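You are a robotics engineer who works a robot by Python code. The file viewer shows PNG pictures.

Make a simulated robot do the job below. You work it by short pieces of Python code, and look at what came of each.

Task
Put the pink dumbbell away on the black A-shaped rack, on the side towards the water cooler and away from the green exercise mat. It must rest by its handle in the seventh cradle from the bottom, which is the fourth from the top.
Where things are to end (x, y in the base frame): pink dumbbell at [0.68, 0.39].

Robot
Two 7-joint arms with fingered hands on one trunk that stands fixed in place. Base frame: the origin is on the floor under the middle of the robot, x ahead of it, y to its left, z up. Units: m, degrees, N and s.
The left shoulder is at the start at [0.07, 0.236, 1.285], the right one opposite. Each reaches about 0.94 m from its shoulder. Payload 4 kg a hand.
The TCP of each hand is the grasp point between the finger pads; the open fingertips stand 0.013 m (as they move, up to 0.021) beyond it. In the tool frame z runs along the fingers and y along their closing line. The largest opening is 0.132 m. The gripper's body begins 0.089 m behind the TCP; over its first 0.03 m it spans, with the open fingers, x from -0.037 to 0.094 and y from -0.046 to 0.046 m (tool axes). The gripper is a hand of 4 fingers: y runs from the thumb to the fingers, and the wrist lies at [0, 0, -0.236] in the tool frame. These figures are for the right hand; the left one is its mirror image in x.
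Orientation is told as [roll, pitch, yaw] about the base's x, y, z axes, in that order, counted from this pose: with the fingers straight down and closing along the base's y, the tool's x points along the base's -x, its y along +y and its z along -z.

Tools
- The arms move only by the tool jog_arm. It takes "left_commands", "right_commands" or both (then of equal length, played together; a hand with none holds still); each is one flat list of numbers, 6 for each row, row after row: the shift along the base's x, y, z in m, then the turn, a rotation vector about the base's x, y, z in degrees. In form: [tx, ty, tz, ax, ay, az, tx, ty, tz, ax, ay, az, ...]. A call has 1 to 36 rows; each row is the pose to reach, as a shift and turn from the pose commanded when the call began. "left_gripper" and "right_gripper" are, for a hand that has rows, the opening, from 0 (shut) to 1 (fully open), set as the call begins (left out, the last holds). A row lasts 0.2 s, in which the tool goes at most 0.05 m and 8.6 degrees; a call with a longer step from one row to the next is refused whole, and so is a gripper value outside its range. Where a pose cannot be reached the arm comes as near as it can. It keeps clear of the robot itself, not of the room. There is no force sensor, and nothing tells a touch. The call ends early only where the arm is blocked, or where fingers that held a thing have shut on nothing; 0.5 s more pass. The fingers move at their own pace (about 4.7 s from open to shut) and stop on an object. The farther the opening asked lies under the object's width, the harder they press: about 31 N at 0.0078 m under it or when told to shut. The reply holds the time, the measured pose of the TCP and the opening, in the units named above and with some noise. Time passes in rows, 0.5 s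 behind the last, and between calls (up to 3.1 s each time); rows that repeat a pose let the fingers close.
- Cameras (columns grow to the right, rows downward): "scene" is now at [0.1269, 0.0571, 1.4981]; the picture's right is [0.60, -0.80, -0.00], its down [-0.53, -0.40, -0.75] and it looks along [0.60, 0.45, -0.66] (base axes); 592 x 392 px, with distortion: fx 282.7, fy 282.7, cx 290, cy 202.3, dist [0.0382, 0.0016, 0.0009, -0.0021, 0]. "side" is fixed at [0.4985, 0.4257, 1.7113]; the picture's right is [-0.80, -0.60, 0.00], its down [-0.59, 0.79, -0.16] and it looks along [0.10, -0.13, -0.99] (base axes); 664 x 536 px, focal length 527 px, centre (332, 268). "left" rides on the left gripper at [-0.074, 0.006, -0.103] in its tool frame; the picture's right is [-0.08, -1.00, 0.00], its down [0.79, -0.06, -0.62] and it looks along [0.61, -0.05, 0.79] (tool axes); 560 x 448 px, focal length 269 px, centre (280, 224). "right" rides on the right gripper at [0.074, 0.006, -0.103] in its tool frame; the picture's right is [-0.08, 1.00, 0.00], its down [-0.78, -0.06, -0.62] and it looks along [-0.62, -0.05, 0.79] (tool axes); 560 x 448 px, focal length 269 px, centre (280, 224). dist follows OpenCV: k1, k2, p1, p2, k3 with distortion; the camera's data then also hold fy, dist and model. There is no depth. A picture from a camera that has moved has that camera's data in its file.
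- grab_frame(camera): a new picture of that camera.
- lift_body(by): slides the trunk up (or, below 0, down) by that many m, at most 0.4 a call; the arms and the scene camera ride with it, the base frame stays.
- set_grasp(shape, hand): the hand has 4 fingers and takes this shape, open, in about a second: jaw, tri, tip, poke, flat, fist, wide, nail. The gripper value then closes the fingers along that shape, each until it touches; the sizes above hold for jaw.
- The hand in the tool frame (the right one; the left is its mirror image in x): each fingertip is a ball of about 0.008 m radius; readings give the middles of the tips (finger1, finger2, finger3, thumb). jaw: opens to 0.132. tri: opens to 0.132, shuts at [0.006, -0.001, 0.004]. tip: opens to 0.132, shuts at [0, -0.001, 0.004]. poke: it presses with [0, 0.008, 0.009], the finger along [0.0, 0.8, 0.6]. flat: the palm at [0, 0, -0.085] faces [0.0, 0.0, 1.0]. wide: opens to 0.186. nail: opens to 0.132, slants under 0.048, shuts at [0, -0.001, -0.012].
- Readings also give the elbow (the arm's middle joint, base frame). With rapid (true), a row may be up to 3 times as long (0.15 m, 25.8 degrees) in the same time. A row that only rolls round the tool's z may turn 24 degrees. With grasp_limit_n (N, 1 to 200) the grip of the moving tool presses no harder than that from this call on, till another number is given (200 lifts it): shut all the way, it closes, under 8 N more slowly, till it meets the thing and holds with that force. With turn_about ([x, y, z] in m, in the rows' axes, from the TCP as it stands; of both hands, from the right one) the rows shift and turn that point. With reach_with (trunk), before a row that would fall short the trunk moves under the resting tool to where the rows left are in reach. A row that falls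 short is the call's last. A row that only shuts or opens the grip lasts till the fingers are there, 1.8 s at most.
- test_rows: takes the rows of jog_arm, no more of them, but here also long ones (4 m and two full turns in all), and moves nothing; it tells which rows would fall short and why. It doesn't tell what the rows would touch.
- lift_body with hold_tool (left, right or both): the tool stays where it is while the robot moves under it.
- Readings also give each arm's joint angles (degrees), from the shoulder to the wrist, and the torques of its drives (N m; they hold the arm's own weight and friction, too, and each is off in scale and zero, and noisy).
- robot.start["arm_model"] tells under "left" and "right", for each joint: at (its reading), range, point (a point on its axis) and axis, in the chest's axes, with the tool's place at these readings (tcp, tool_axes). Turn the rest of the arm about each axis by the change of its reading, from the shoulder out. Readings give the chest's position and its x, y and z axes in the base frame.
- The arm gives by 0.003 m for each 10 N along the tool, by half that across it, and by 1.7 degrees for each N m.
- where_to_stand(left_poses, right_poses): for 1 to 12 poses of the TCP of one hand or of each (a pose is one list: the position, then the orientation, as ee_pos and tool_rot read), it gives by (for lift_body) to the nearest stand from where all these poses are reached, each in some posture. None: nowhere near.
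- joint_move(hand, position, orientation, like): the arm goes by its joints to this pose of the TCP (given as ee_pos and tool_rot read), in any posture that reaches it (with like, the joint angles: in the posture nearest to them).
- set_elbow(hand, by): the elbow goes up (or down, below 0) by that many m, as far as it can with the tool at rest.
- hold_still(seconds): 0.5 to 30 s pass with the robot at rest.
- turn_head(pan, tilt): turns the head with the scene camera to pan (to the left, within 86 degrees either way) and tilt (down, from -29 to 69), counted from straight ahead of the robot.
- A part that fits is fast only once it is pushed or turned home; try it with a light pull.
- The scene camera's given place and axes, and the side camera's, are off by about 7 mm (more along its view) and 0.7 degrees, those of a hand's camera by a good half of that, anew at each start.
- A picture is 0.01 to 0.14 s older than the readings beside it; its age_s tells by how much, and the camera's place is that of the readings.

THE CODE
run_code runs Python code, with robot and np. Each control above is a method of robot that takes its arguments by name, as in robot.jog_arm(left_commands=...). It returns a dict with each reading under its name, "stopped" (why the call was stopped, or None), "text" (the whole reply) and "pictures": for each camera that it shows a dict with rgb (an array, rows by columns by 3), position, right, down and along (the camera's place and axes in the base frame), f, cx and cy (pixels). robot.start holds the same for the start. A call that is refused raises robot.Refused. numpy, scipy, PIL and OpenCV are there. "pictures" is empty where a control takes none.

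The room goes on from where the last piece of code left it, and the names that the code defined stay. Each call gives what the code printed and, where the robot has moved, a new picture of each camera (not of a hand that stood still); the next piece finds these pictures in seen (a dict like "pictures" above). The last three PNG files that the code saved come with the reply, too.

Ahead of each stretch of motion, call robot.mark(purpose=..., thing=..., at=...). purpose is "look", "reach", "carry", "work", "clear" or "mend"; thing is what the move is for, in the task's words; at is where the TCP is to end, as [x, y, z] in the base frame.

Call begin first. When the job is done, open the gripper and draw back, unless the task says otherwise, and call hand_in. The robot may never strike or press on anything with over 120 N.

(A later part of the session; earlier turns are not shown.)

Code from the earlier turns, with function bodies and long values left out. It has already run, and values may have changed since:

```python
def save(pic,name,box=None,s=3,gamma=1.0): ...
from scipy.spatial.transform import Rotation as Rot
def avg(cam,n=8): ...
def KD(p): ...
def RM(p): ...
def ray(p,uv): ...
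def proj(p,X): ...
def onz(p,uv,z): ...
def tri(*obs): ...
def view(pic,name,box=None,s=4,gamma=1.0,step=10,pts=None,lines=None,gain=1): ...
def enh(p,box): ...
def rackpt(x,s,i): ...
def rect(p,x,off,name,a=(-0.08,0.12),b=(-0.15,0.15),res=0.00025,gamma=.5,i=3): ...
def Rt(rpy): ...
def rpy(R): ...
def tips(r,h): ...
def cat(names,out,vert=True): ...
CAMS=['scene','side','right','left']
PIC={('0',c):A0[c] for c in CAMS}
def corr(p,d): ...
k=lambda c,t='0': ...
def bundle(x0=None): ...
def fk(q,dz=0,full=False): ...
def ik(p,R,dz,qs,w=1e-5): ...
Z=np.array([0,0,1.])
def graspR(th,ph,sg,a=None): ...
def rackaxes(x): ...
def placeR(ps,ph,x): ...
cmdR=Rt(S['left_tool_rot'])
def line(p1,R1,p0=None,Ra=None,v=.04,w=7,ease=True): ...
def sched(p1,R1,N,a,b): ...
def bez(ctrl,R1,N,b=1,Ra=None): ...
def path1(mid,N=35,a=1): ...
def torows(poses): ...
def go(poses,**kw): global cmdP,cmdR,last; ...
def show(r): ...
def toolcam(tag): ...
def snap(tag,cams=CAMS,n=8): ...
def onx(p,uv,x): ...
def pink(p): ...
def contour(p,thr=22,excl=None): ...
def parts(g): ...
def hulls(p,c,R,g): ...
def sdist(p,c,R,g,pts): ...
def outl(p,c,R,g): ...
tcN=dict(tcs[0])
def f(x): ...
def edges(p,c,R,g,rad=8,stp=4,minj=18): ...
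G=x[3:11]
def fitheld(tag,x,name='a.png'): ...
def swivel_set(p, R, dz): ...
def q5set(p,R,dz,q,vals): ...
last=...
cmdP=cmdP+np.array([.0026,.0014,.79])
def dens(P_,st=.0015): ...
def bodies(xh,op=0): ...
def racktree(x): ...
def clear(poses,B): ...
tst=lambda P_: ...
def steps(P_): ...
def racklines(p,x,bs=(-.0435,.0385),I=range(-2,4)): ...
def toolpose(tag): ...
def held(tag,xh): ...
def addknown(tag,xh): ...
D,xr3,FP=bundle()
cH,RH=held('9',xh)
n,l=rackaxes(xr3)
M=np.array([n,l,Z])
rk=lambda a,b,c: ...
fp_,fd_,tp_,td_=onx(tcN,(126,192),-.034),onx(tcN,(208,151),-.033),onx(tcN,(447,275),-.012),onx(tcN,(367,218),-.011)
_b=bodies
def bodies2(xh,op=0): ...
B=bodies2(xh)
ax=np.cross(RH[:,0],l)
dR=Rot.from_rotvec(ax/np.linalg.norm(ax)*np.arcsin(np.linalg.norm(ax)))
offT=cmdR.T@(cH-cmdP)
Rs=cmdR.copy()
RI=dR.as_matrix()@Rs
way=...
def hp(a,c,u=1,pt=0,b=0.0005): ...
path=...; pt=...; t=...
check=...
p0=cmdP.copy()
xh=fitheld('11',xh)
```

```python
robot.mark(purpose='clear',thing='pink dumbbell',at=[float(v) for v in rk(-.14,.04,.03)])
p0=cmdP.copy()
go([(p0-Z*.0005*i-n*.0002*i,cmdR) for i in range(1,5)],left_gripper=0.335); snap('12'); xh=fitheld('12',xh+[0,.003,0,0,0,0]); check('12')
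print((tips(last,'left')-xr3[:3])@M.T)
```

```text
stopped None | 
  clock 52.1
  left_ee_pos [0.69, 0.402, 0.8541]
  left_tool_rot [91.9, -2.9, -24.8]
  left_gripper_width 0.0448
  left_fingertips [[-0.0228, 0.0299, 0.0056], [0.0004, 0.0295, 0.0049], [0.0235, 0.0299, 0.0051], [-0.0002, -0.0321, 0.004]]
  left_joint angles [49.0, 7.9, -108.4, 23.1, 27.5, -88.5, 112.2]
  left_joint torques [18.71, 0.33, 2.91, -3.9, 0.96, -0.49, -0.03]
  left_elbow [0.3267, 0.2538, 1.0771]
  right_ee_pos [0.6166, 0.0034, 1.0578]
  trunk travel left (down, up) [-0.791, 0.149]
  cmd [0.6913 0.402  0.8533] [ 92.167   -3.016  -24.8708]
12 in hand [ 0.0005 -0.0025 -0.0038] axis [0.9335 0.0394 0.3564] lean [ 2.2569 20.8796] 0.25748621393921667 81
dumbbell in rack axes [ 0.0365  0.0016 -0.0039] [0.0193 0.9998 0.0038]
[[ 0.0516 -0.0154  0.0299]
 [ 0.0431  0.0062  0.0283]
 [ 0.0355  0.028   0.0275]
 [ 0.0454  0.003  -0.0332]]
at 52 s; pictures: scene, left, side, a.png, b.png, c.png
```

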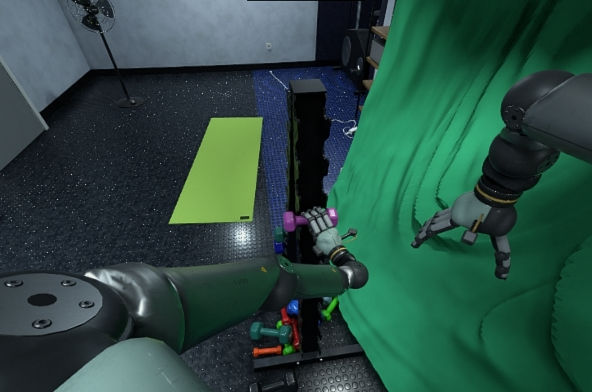

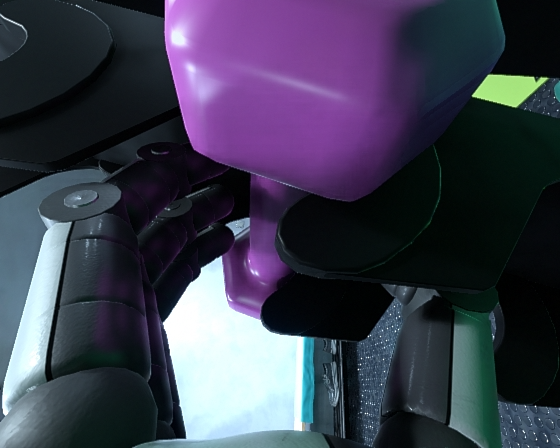

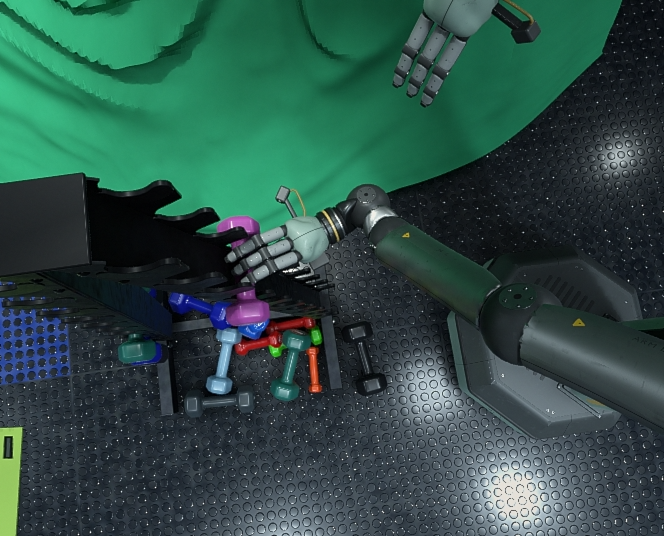

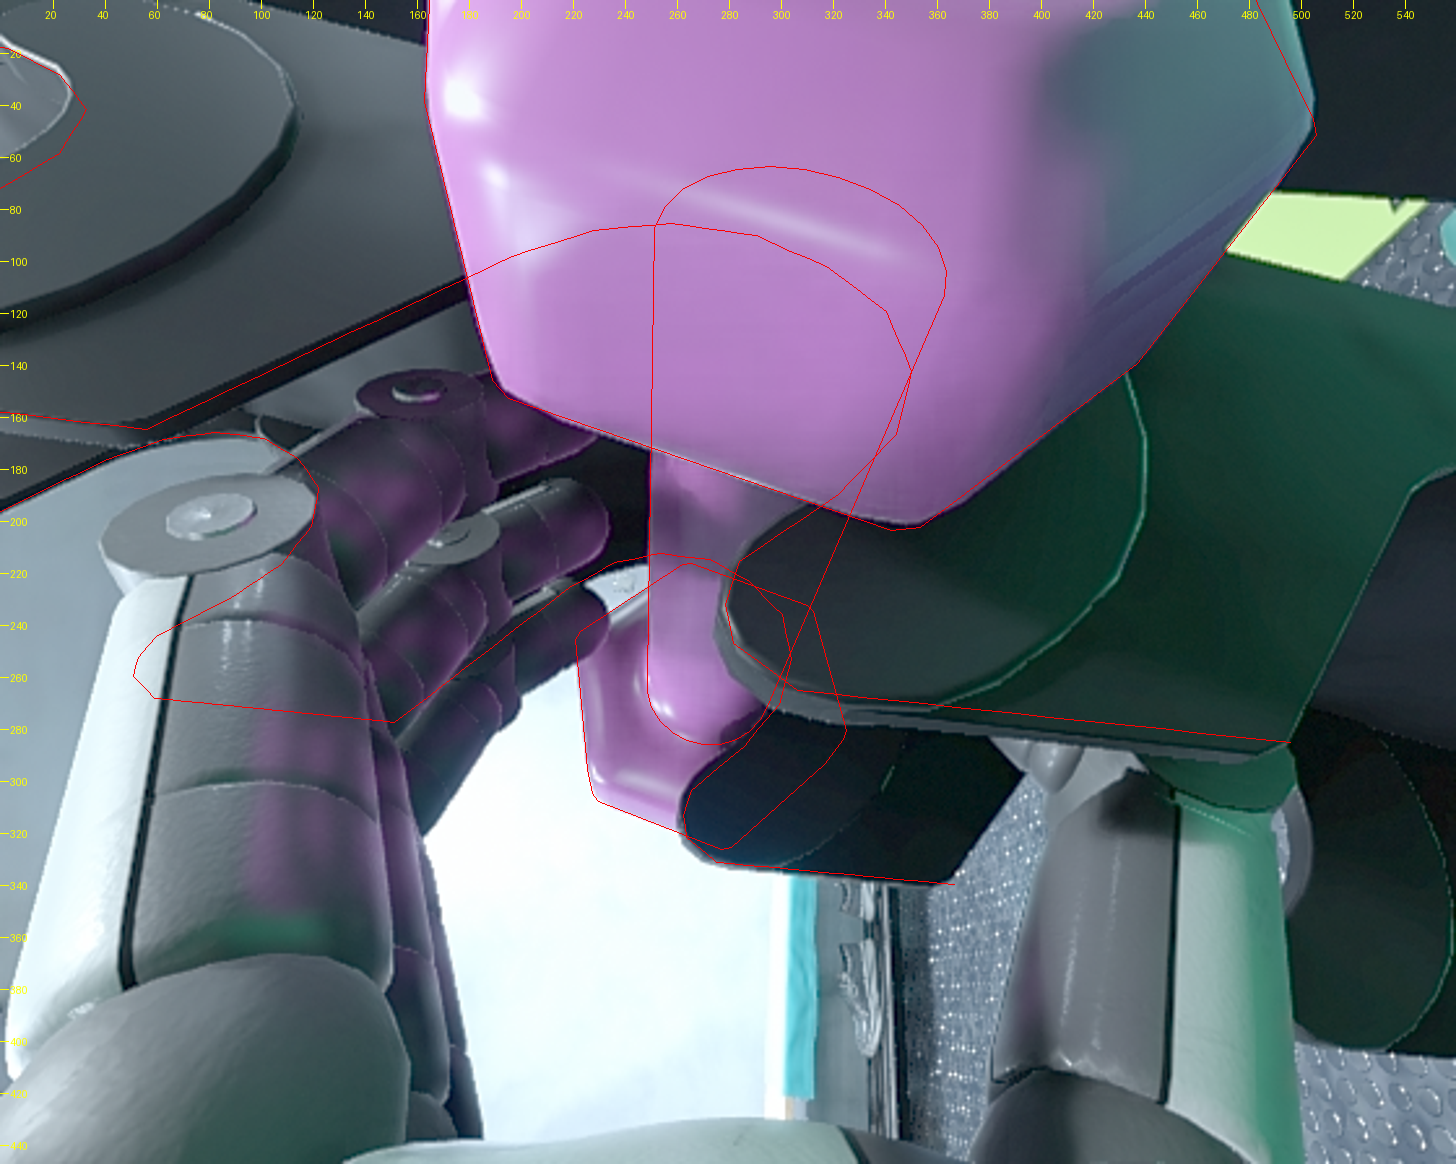

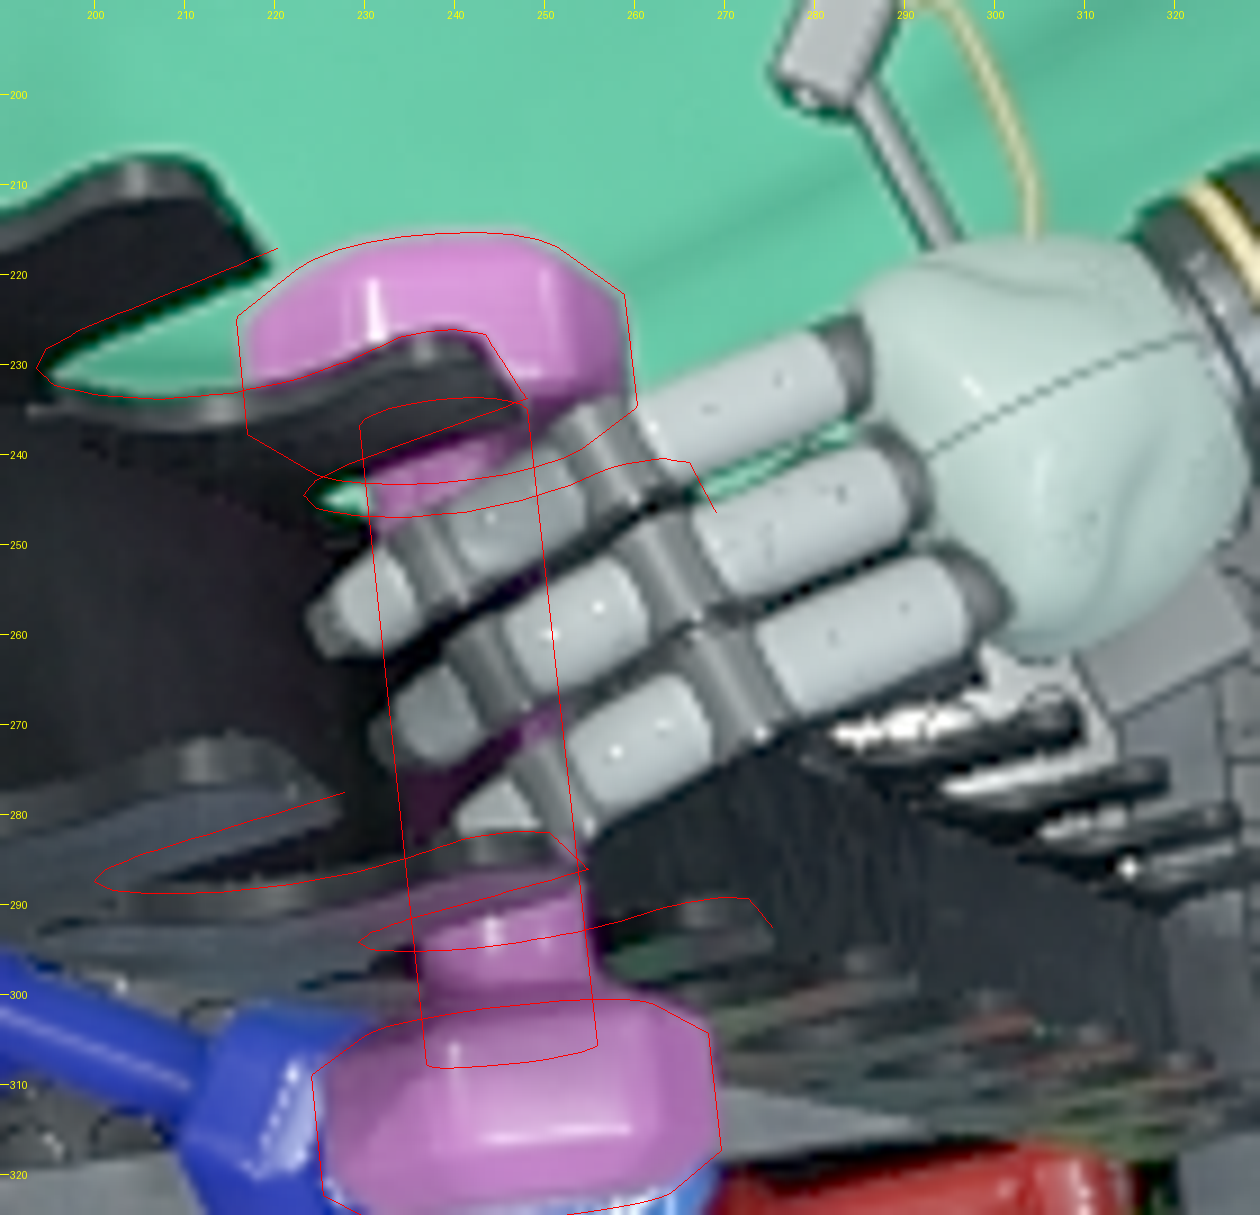

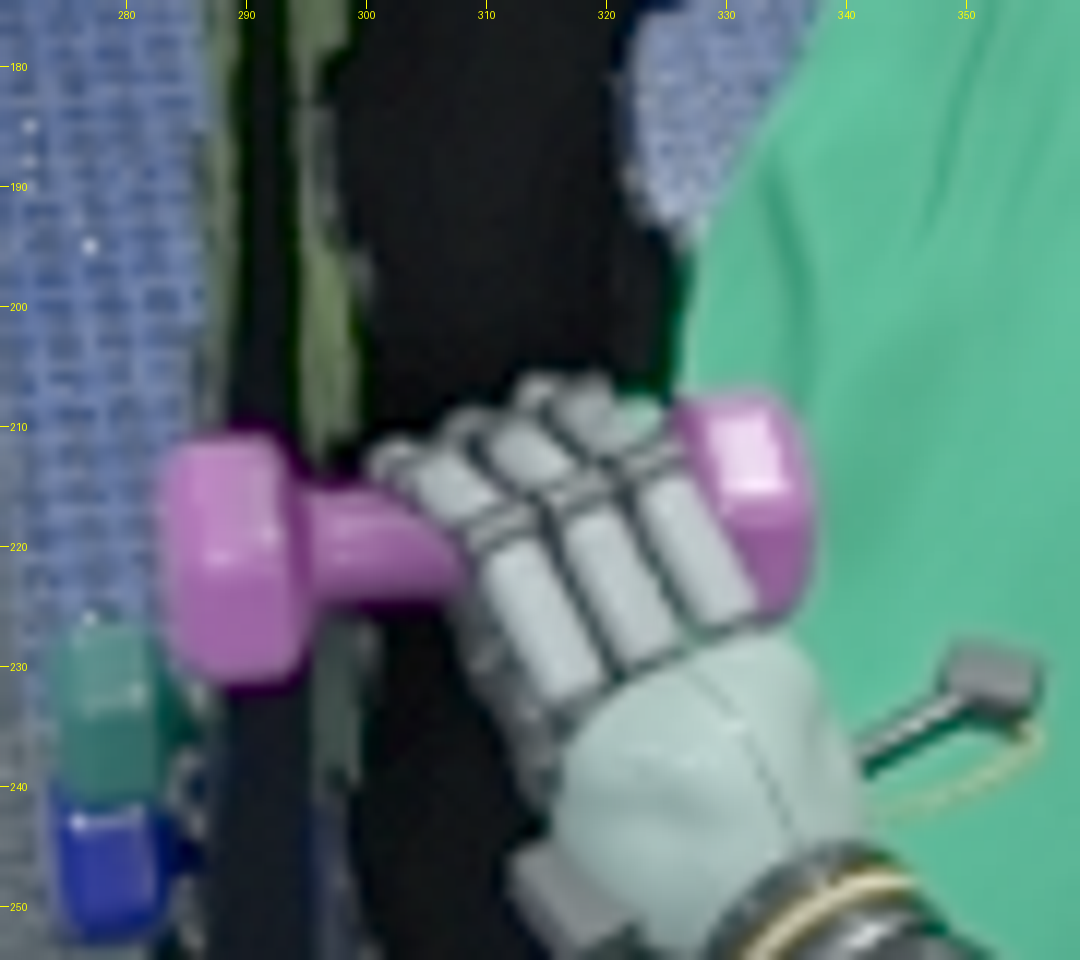

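```python
fp_,fd_=onx(tcN,(80,198),-.034),onx(tcN,(161,150),-.033)
Bo={k_:v for k_,v in bodies2(xh).items() if k_ not in ('handle','heads')}
p0,Ra=cmdP.copy(),cmdR.copy()
out=[(p0-n*a-Z*min(a*.1,.001),Ra) for a in (.008,.02,.035,.052,.068)]
Re=Rot.from_euler('z',-28,degrees=True).as_matrix()@Rot.from_rotvec(l*np.radians(18)).as_matrix()@Ra
away=line(rk(-.15,.04,.0),Re,out[-1][0],Ra,v=.016,w=5)
t=tst(out+away); print(t,clear(out,Bo),clear(away,Bo))
if t.startswith('every'):
    robot.mark(purpose='clear',thing='pink dumbbell',at=[float(v) for v in away[-1][0]])
    r_=go(out)
    if r_['stopped'] is None and np.linalg.norm(r_['left_ee_pos']-cmdP)<.006: go(away,left_gripper=1.0)
    snap('13')
    C={c:corr(PIC[('13',c)],D[c]) for c in CAMS}
    view(C['left'],'a.png',None,2.4,0.5,step=20)
    view(C['side'],'b.png',(60,160,400,430),4,0.55,step=20)
    view(C['scene'],'c.png',(230,70,380,392),4,0.55,step=20)
```

```text
every row is in reach {'tips': 9.5, 'knuckles': 7.3, 'thumb': 10.9, 'cam': 55.4, 'palm': 29.6} {'tips': 33.5, 'knuckles': 49.2, 'thumb': 29.7, 'cam': 110.6, 'palm': 97.8}
stopped None | 
  clock 54.2
  left_ee_pos [0.6423, 0.3535, 0.8524]
  left_tool_rot [92.2, -3.0, -24.8]
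  left_gripper_width 0.0448
  left_fingertips [[-0.0228, 0.0299, 0.0056], [0.0004, 0.0295, 0.0049], [0.0235, 0.0299, 0.0051], [-0.0002, -0.0321, 0.004]]
  left_joint angles [51.4, 11.1, -120.2, 40.1, 39.9, -105.1, 105.3]
  left_joint torques [17.3, -0.19, 4.4, -3.34, 0.58, -0.34, 0.01]
  left_elbow [0.331, 0.2773, 1.0826]
  right_ee_pos [0.6165, 0.0034, 1.0578]
  trunk travel left (down, up) [-0.791, 0.149]
  cmd [0.6436 0.3536 0.8523] [ 92.167   -3.016  -24.8708]
stopped None | 
  clock 57.2
  left_ee_pos [0.5288, 0.2931, 0.8562]
  left_tool_rot [75.3, 2.9, -53.1]
  left_gripper_width 0.1318
  left_fingertips [[-0.023, 0.074, 0.0055], [-0.0003, 0.0744, 0.0058], [0.0226, 0.0742, 0.0064], [0.0003, -0.0759, 0.0038]]
  left_joint angles [71.7, 27.9, -142.7, 102.6, 20.6, -109.0, 131.0]
  left_joint torques [14.81, 1.45, 5.67, 0.83, 0.37, -0.88, -0.09]
  left_elbow [0.3611, 0.382, 1.1894]
  right_ee_pos [0.6165, 0.0037, 1.0578]
  trunk travel left (down, up) [-0.791, 0.149]
  cmd [0.5303 0.2925 0.8554] [ 75.2257   3.0883 -52.8816]
at 57 s; pictures: scene, left, side, a.png, b.png, c.png
```

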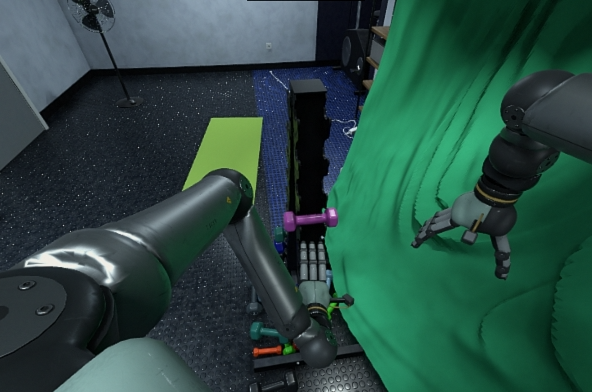

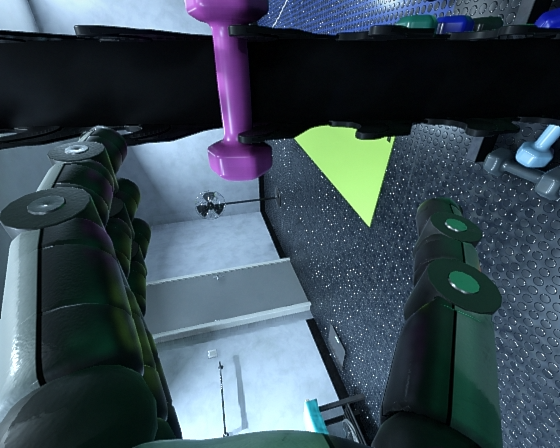

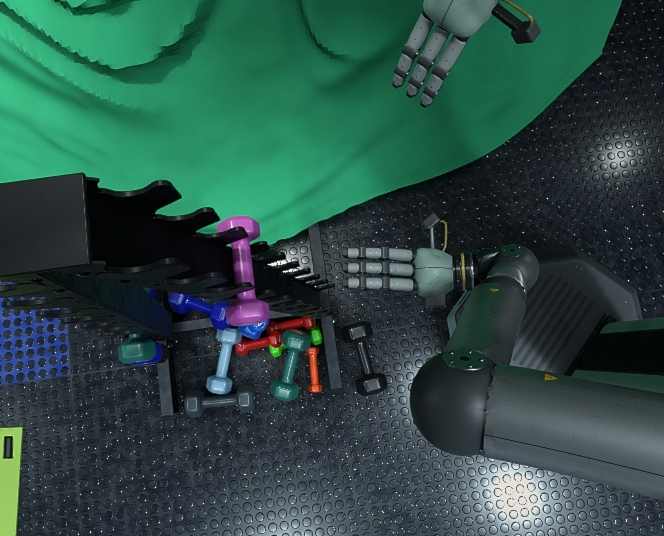

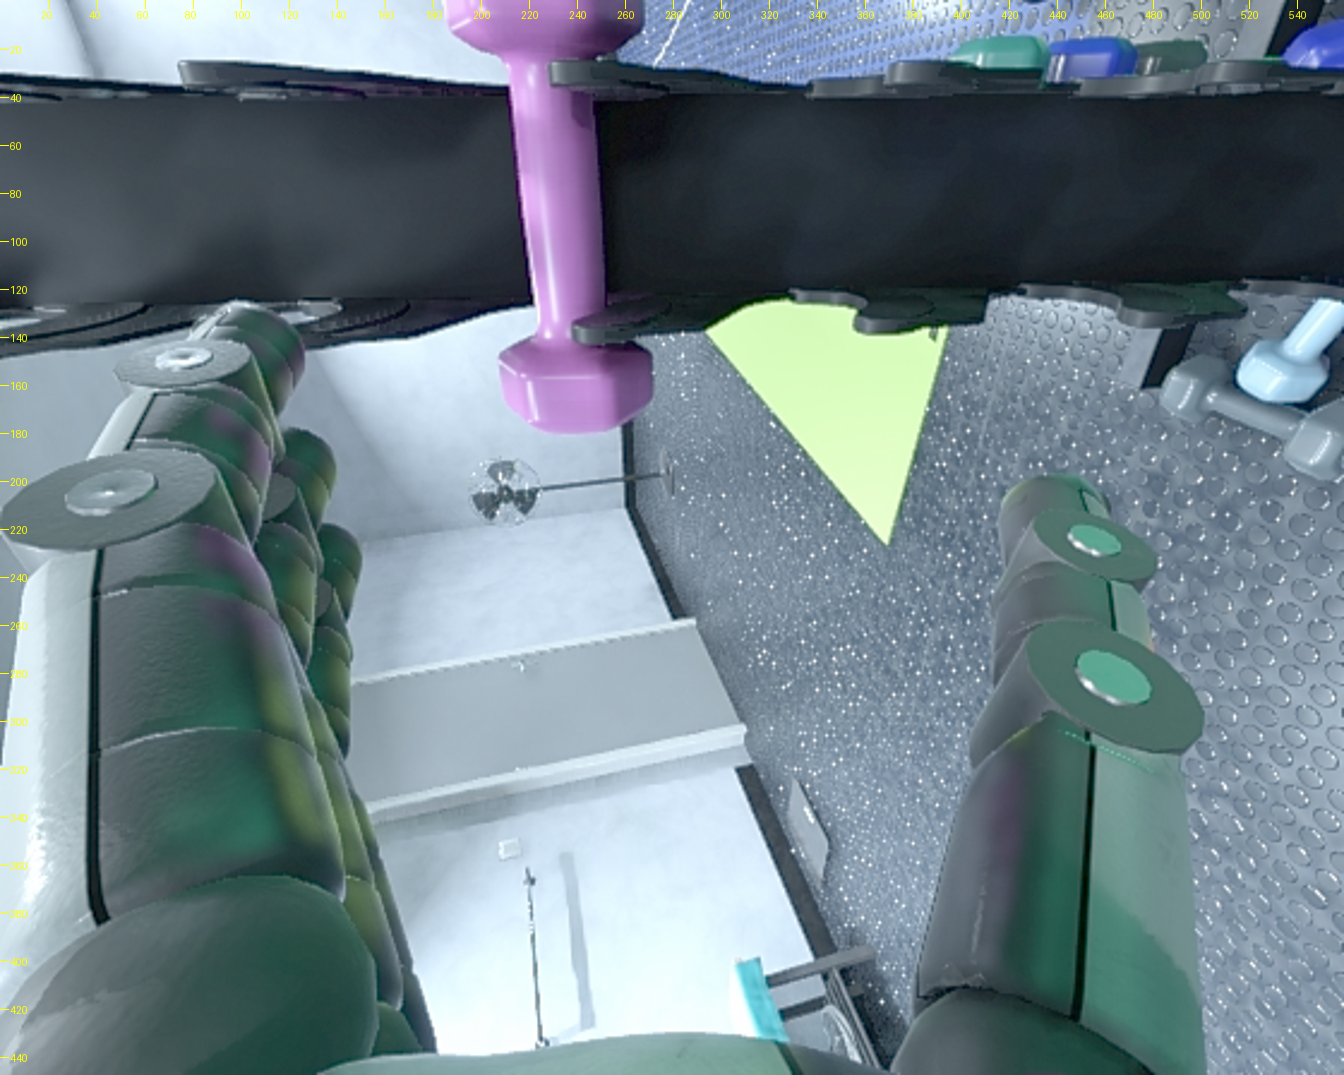

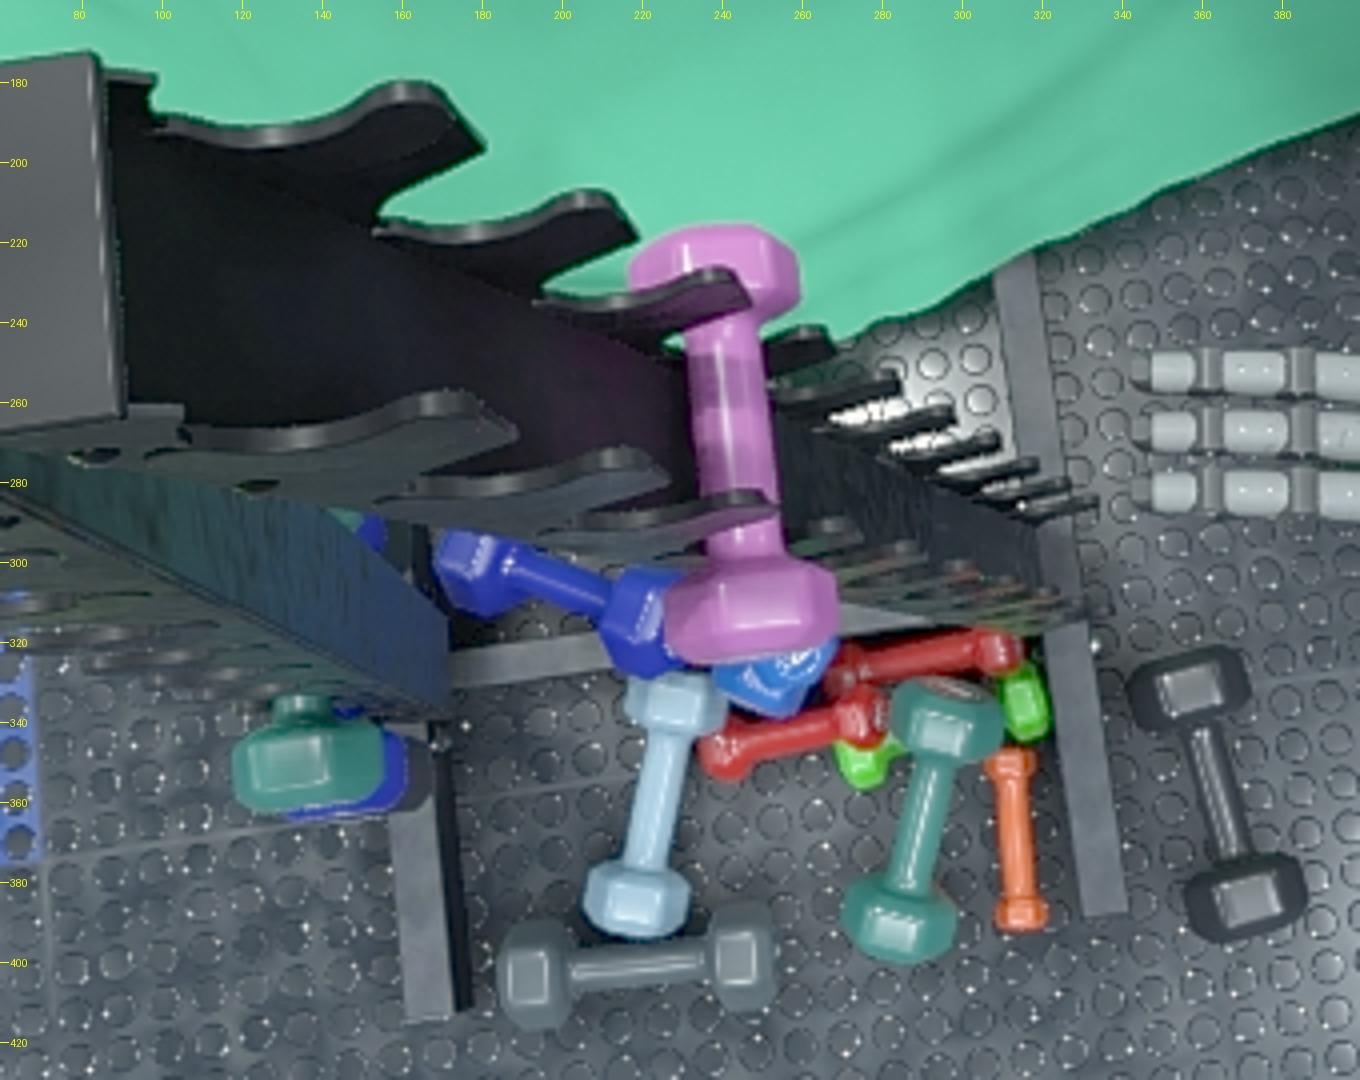

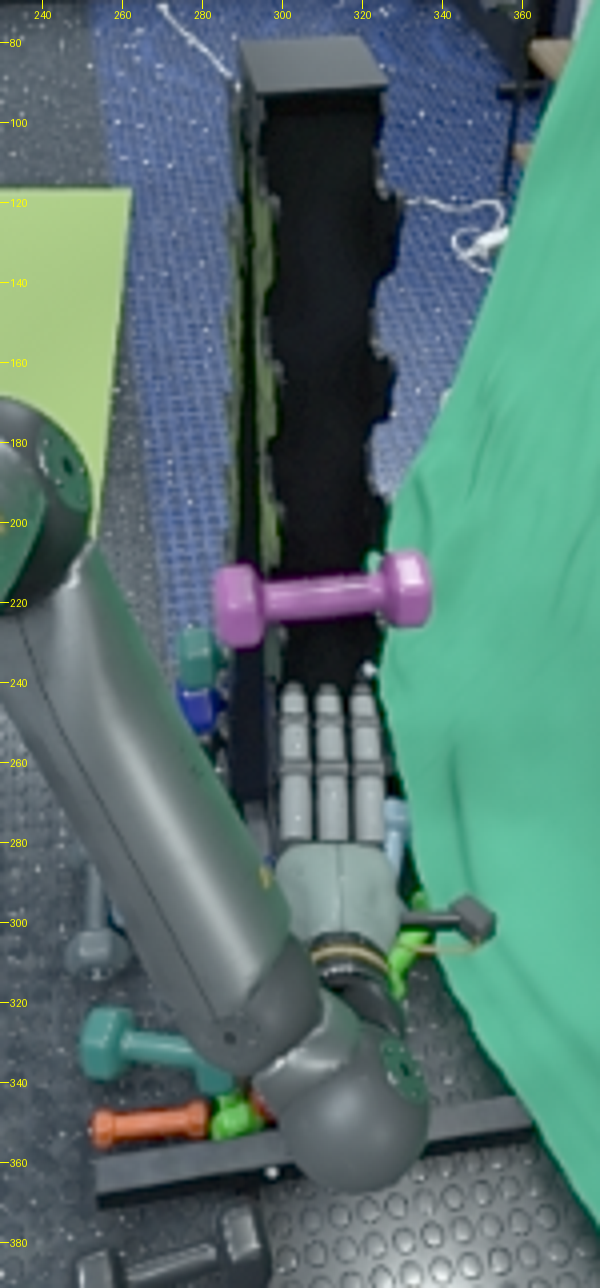

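Request:
hand_in()

```text
Handed in.
```

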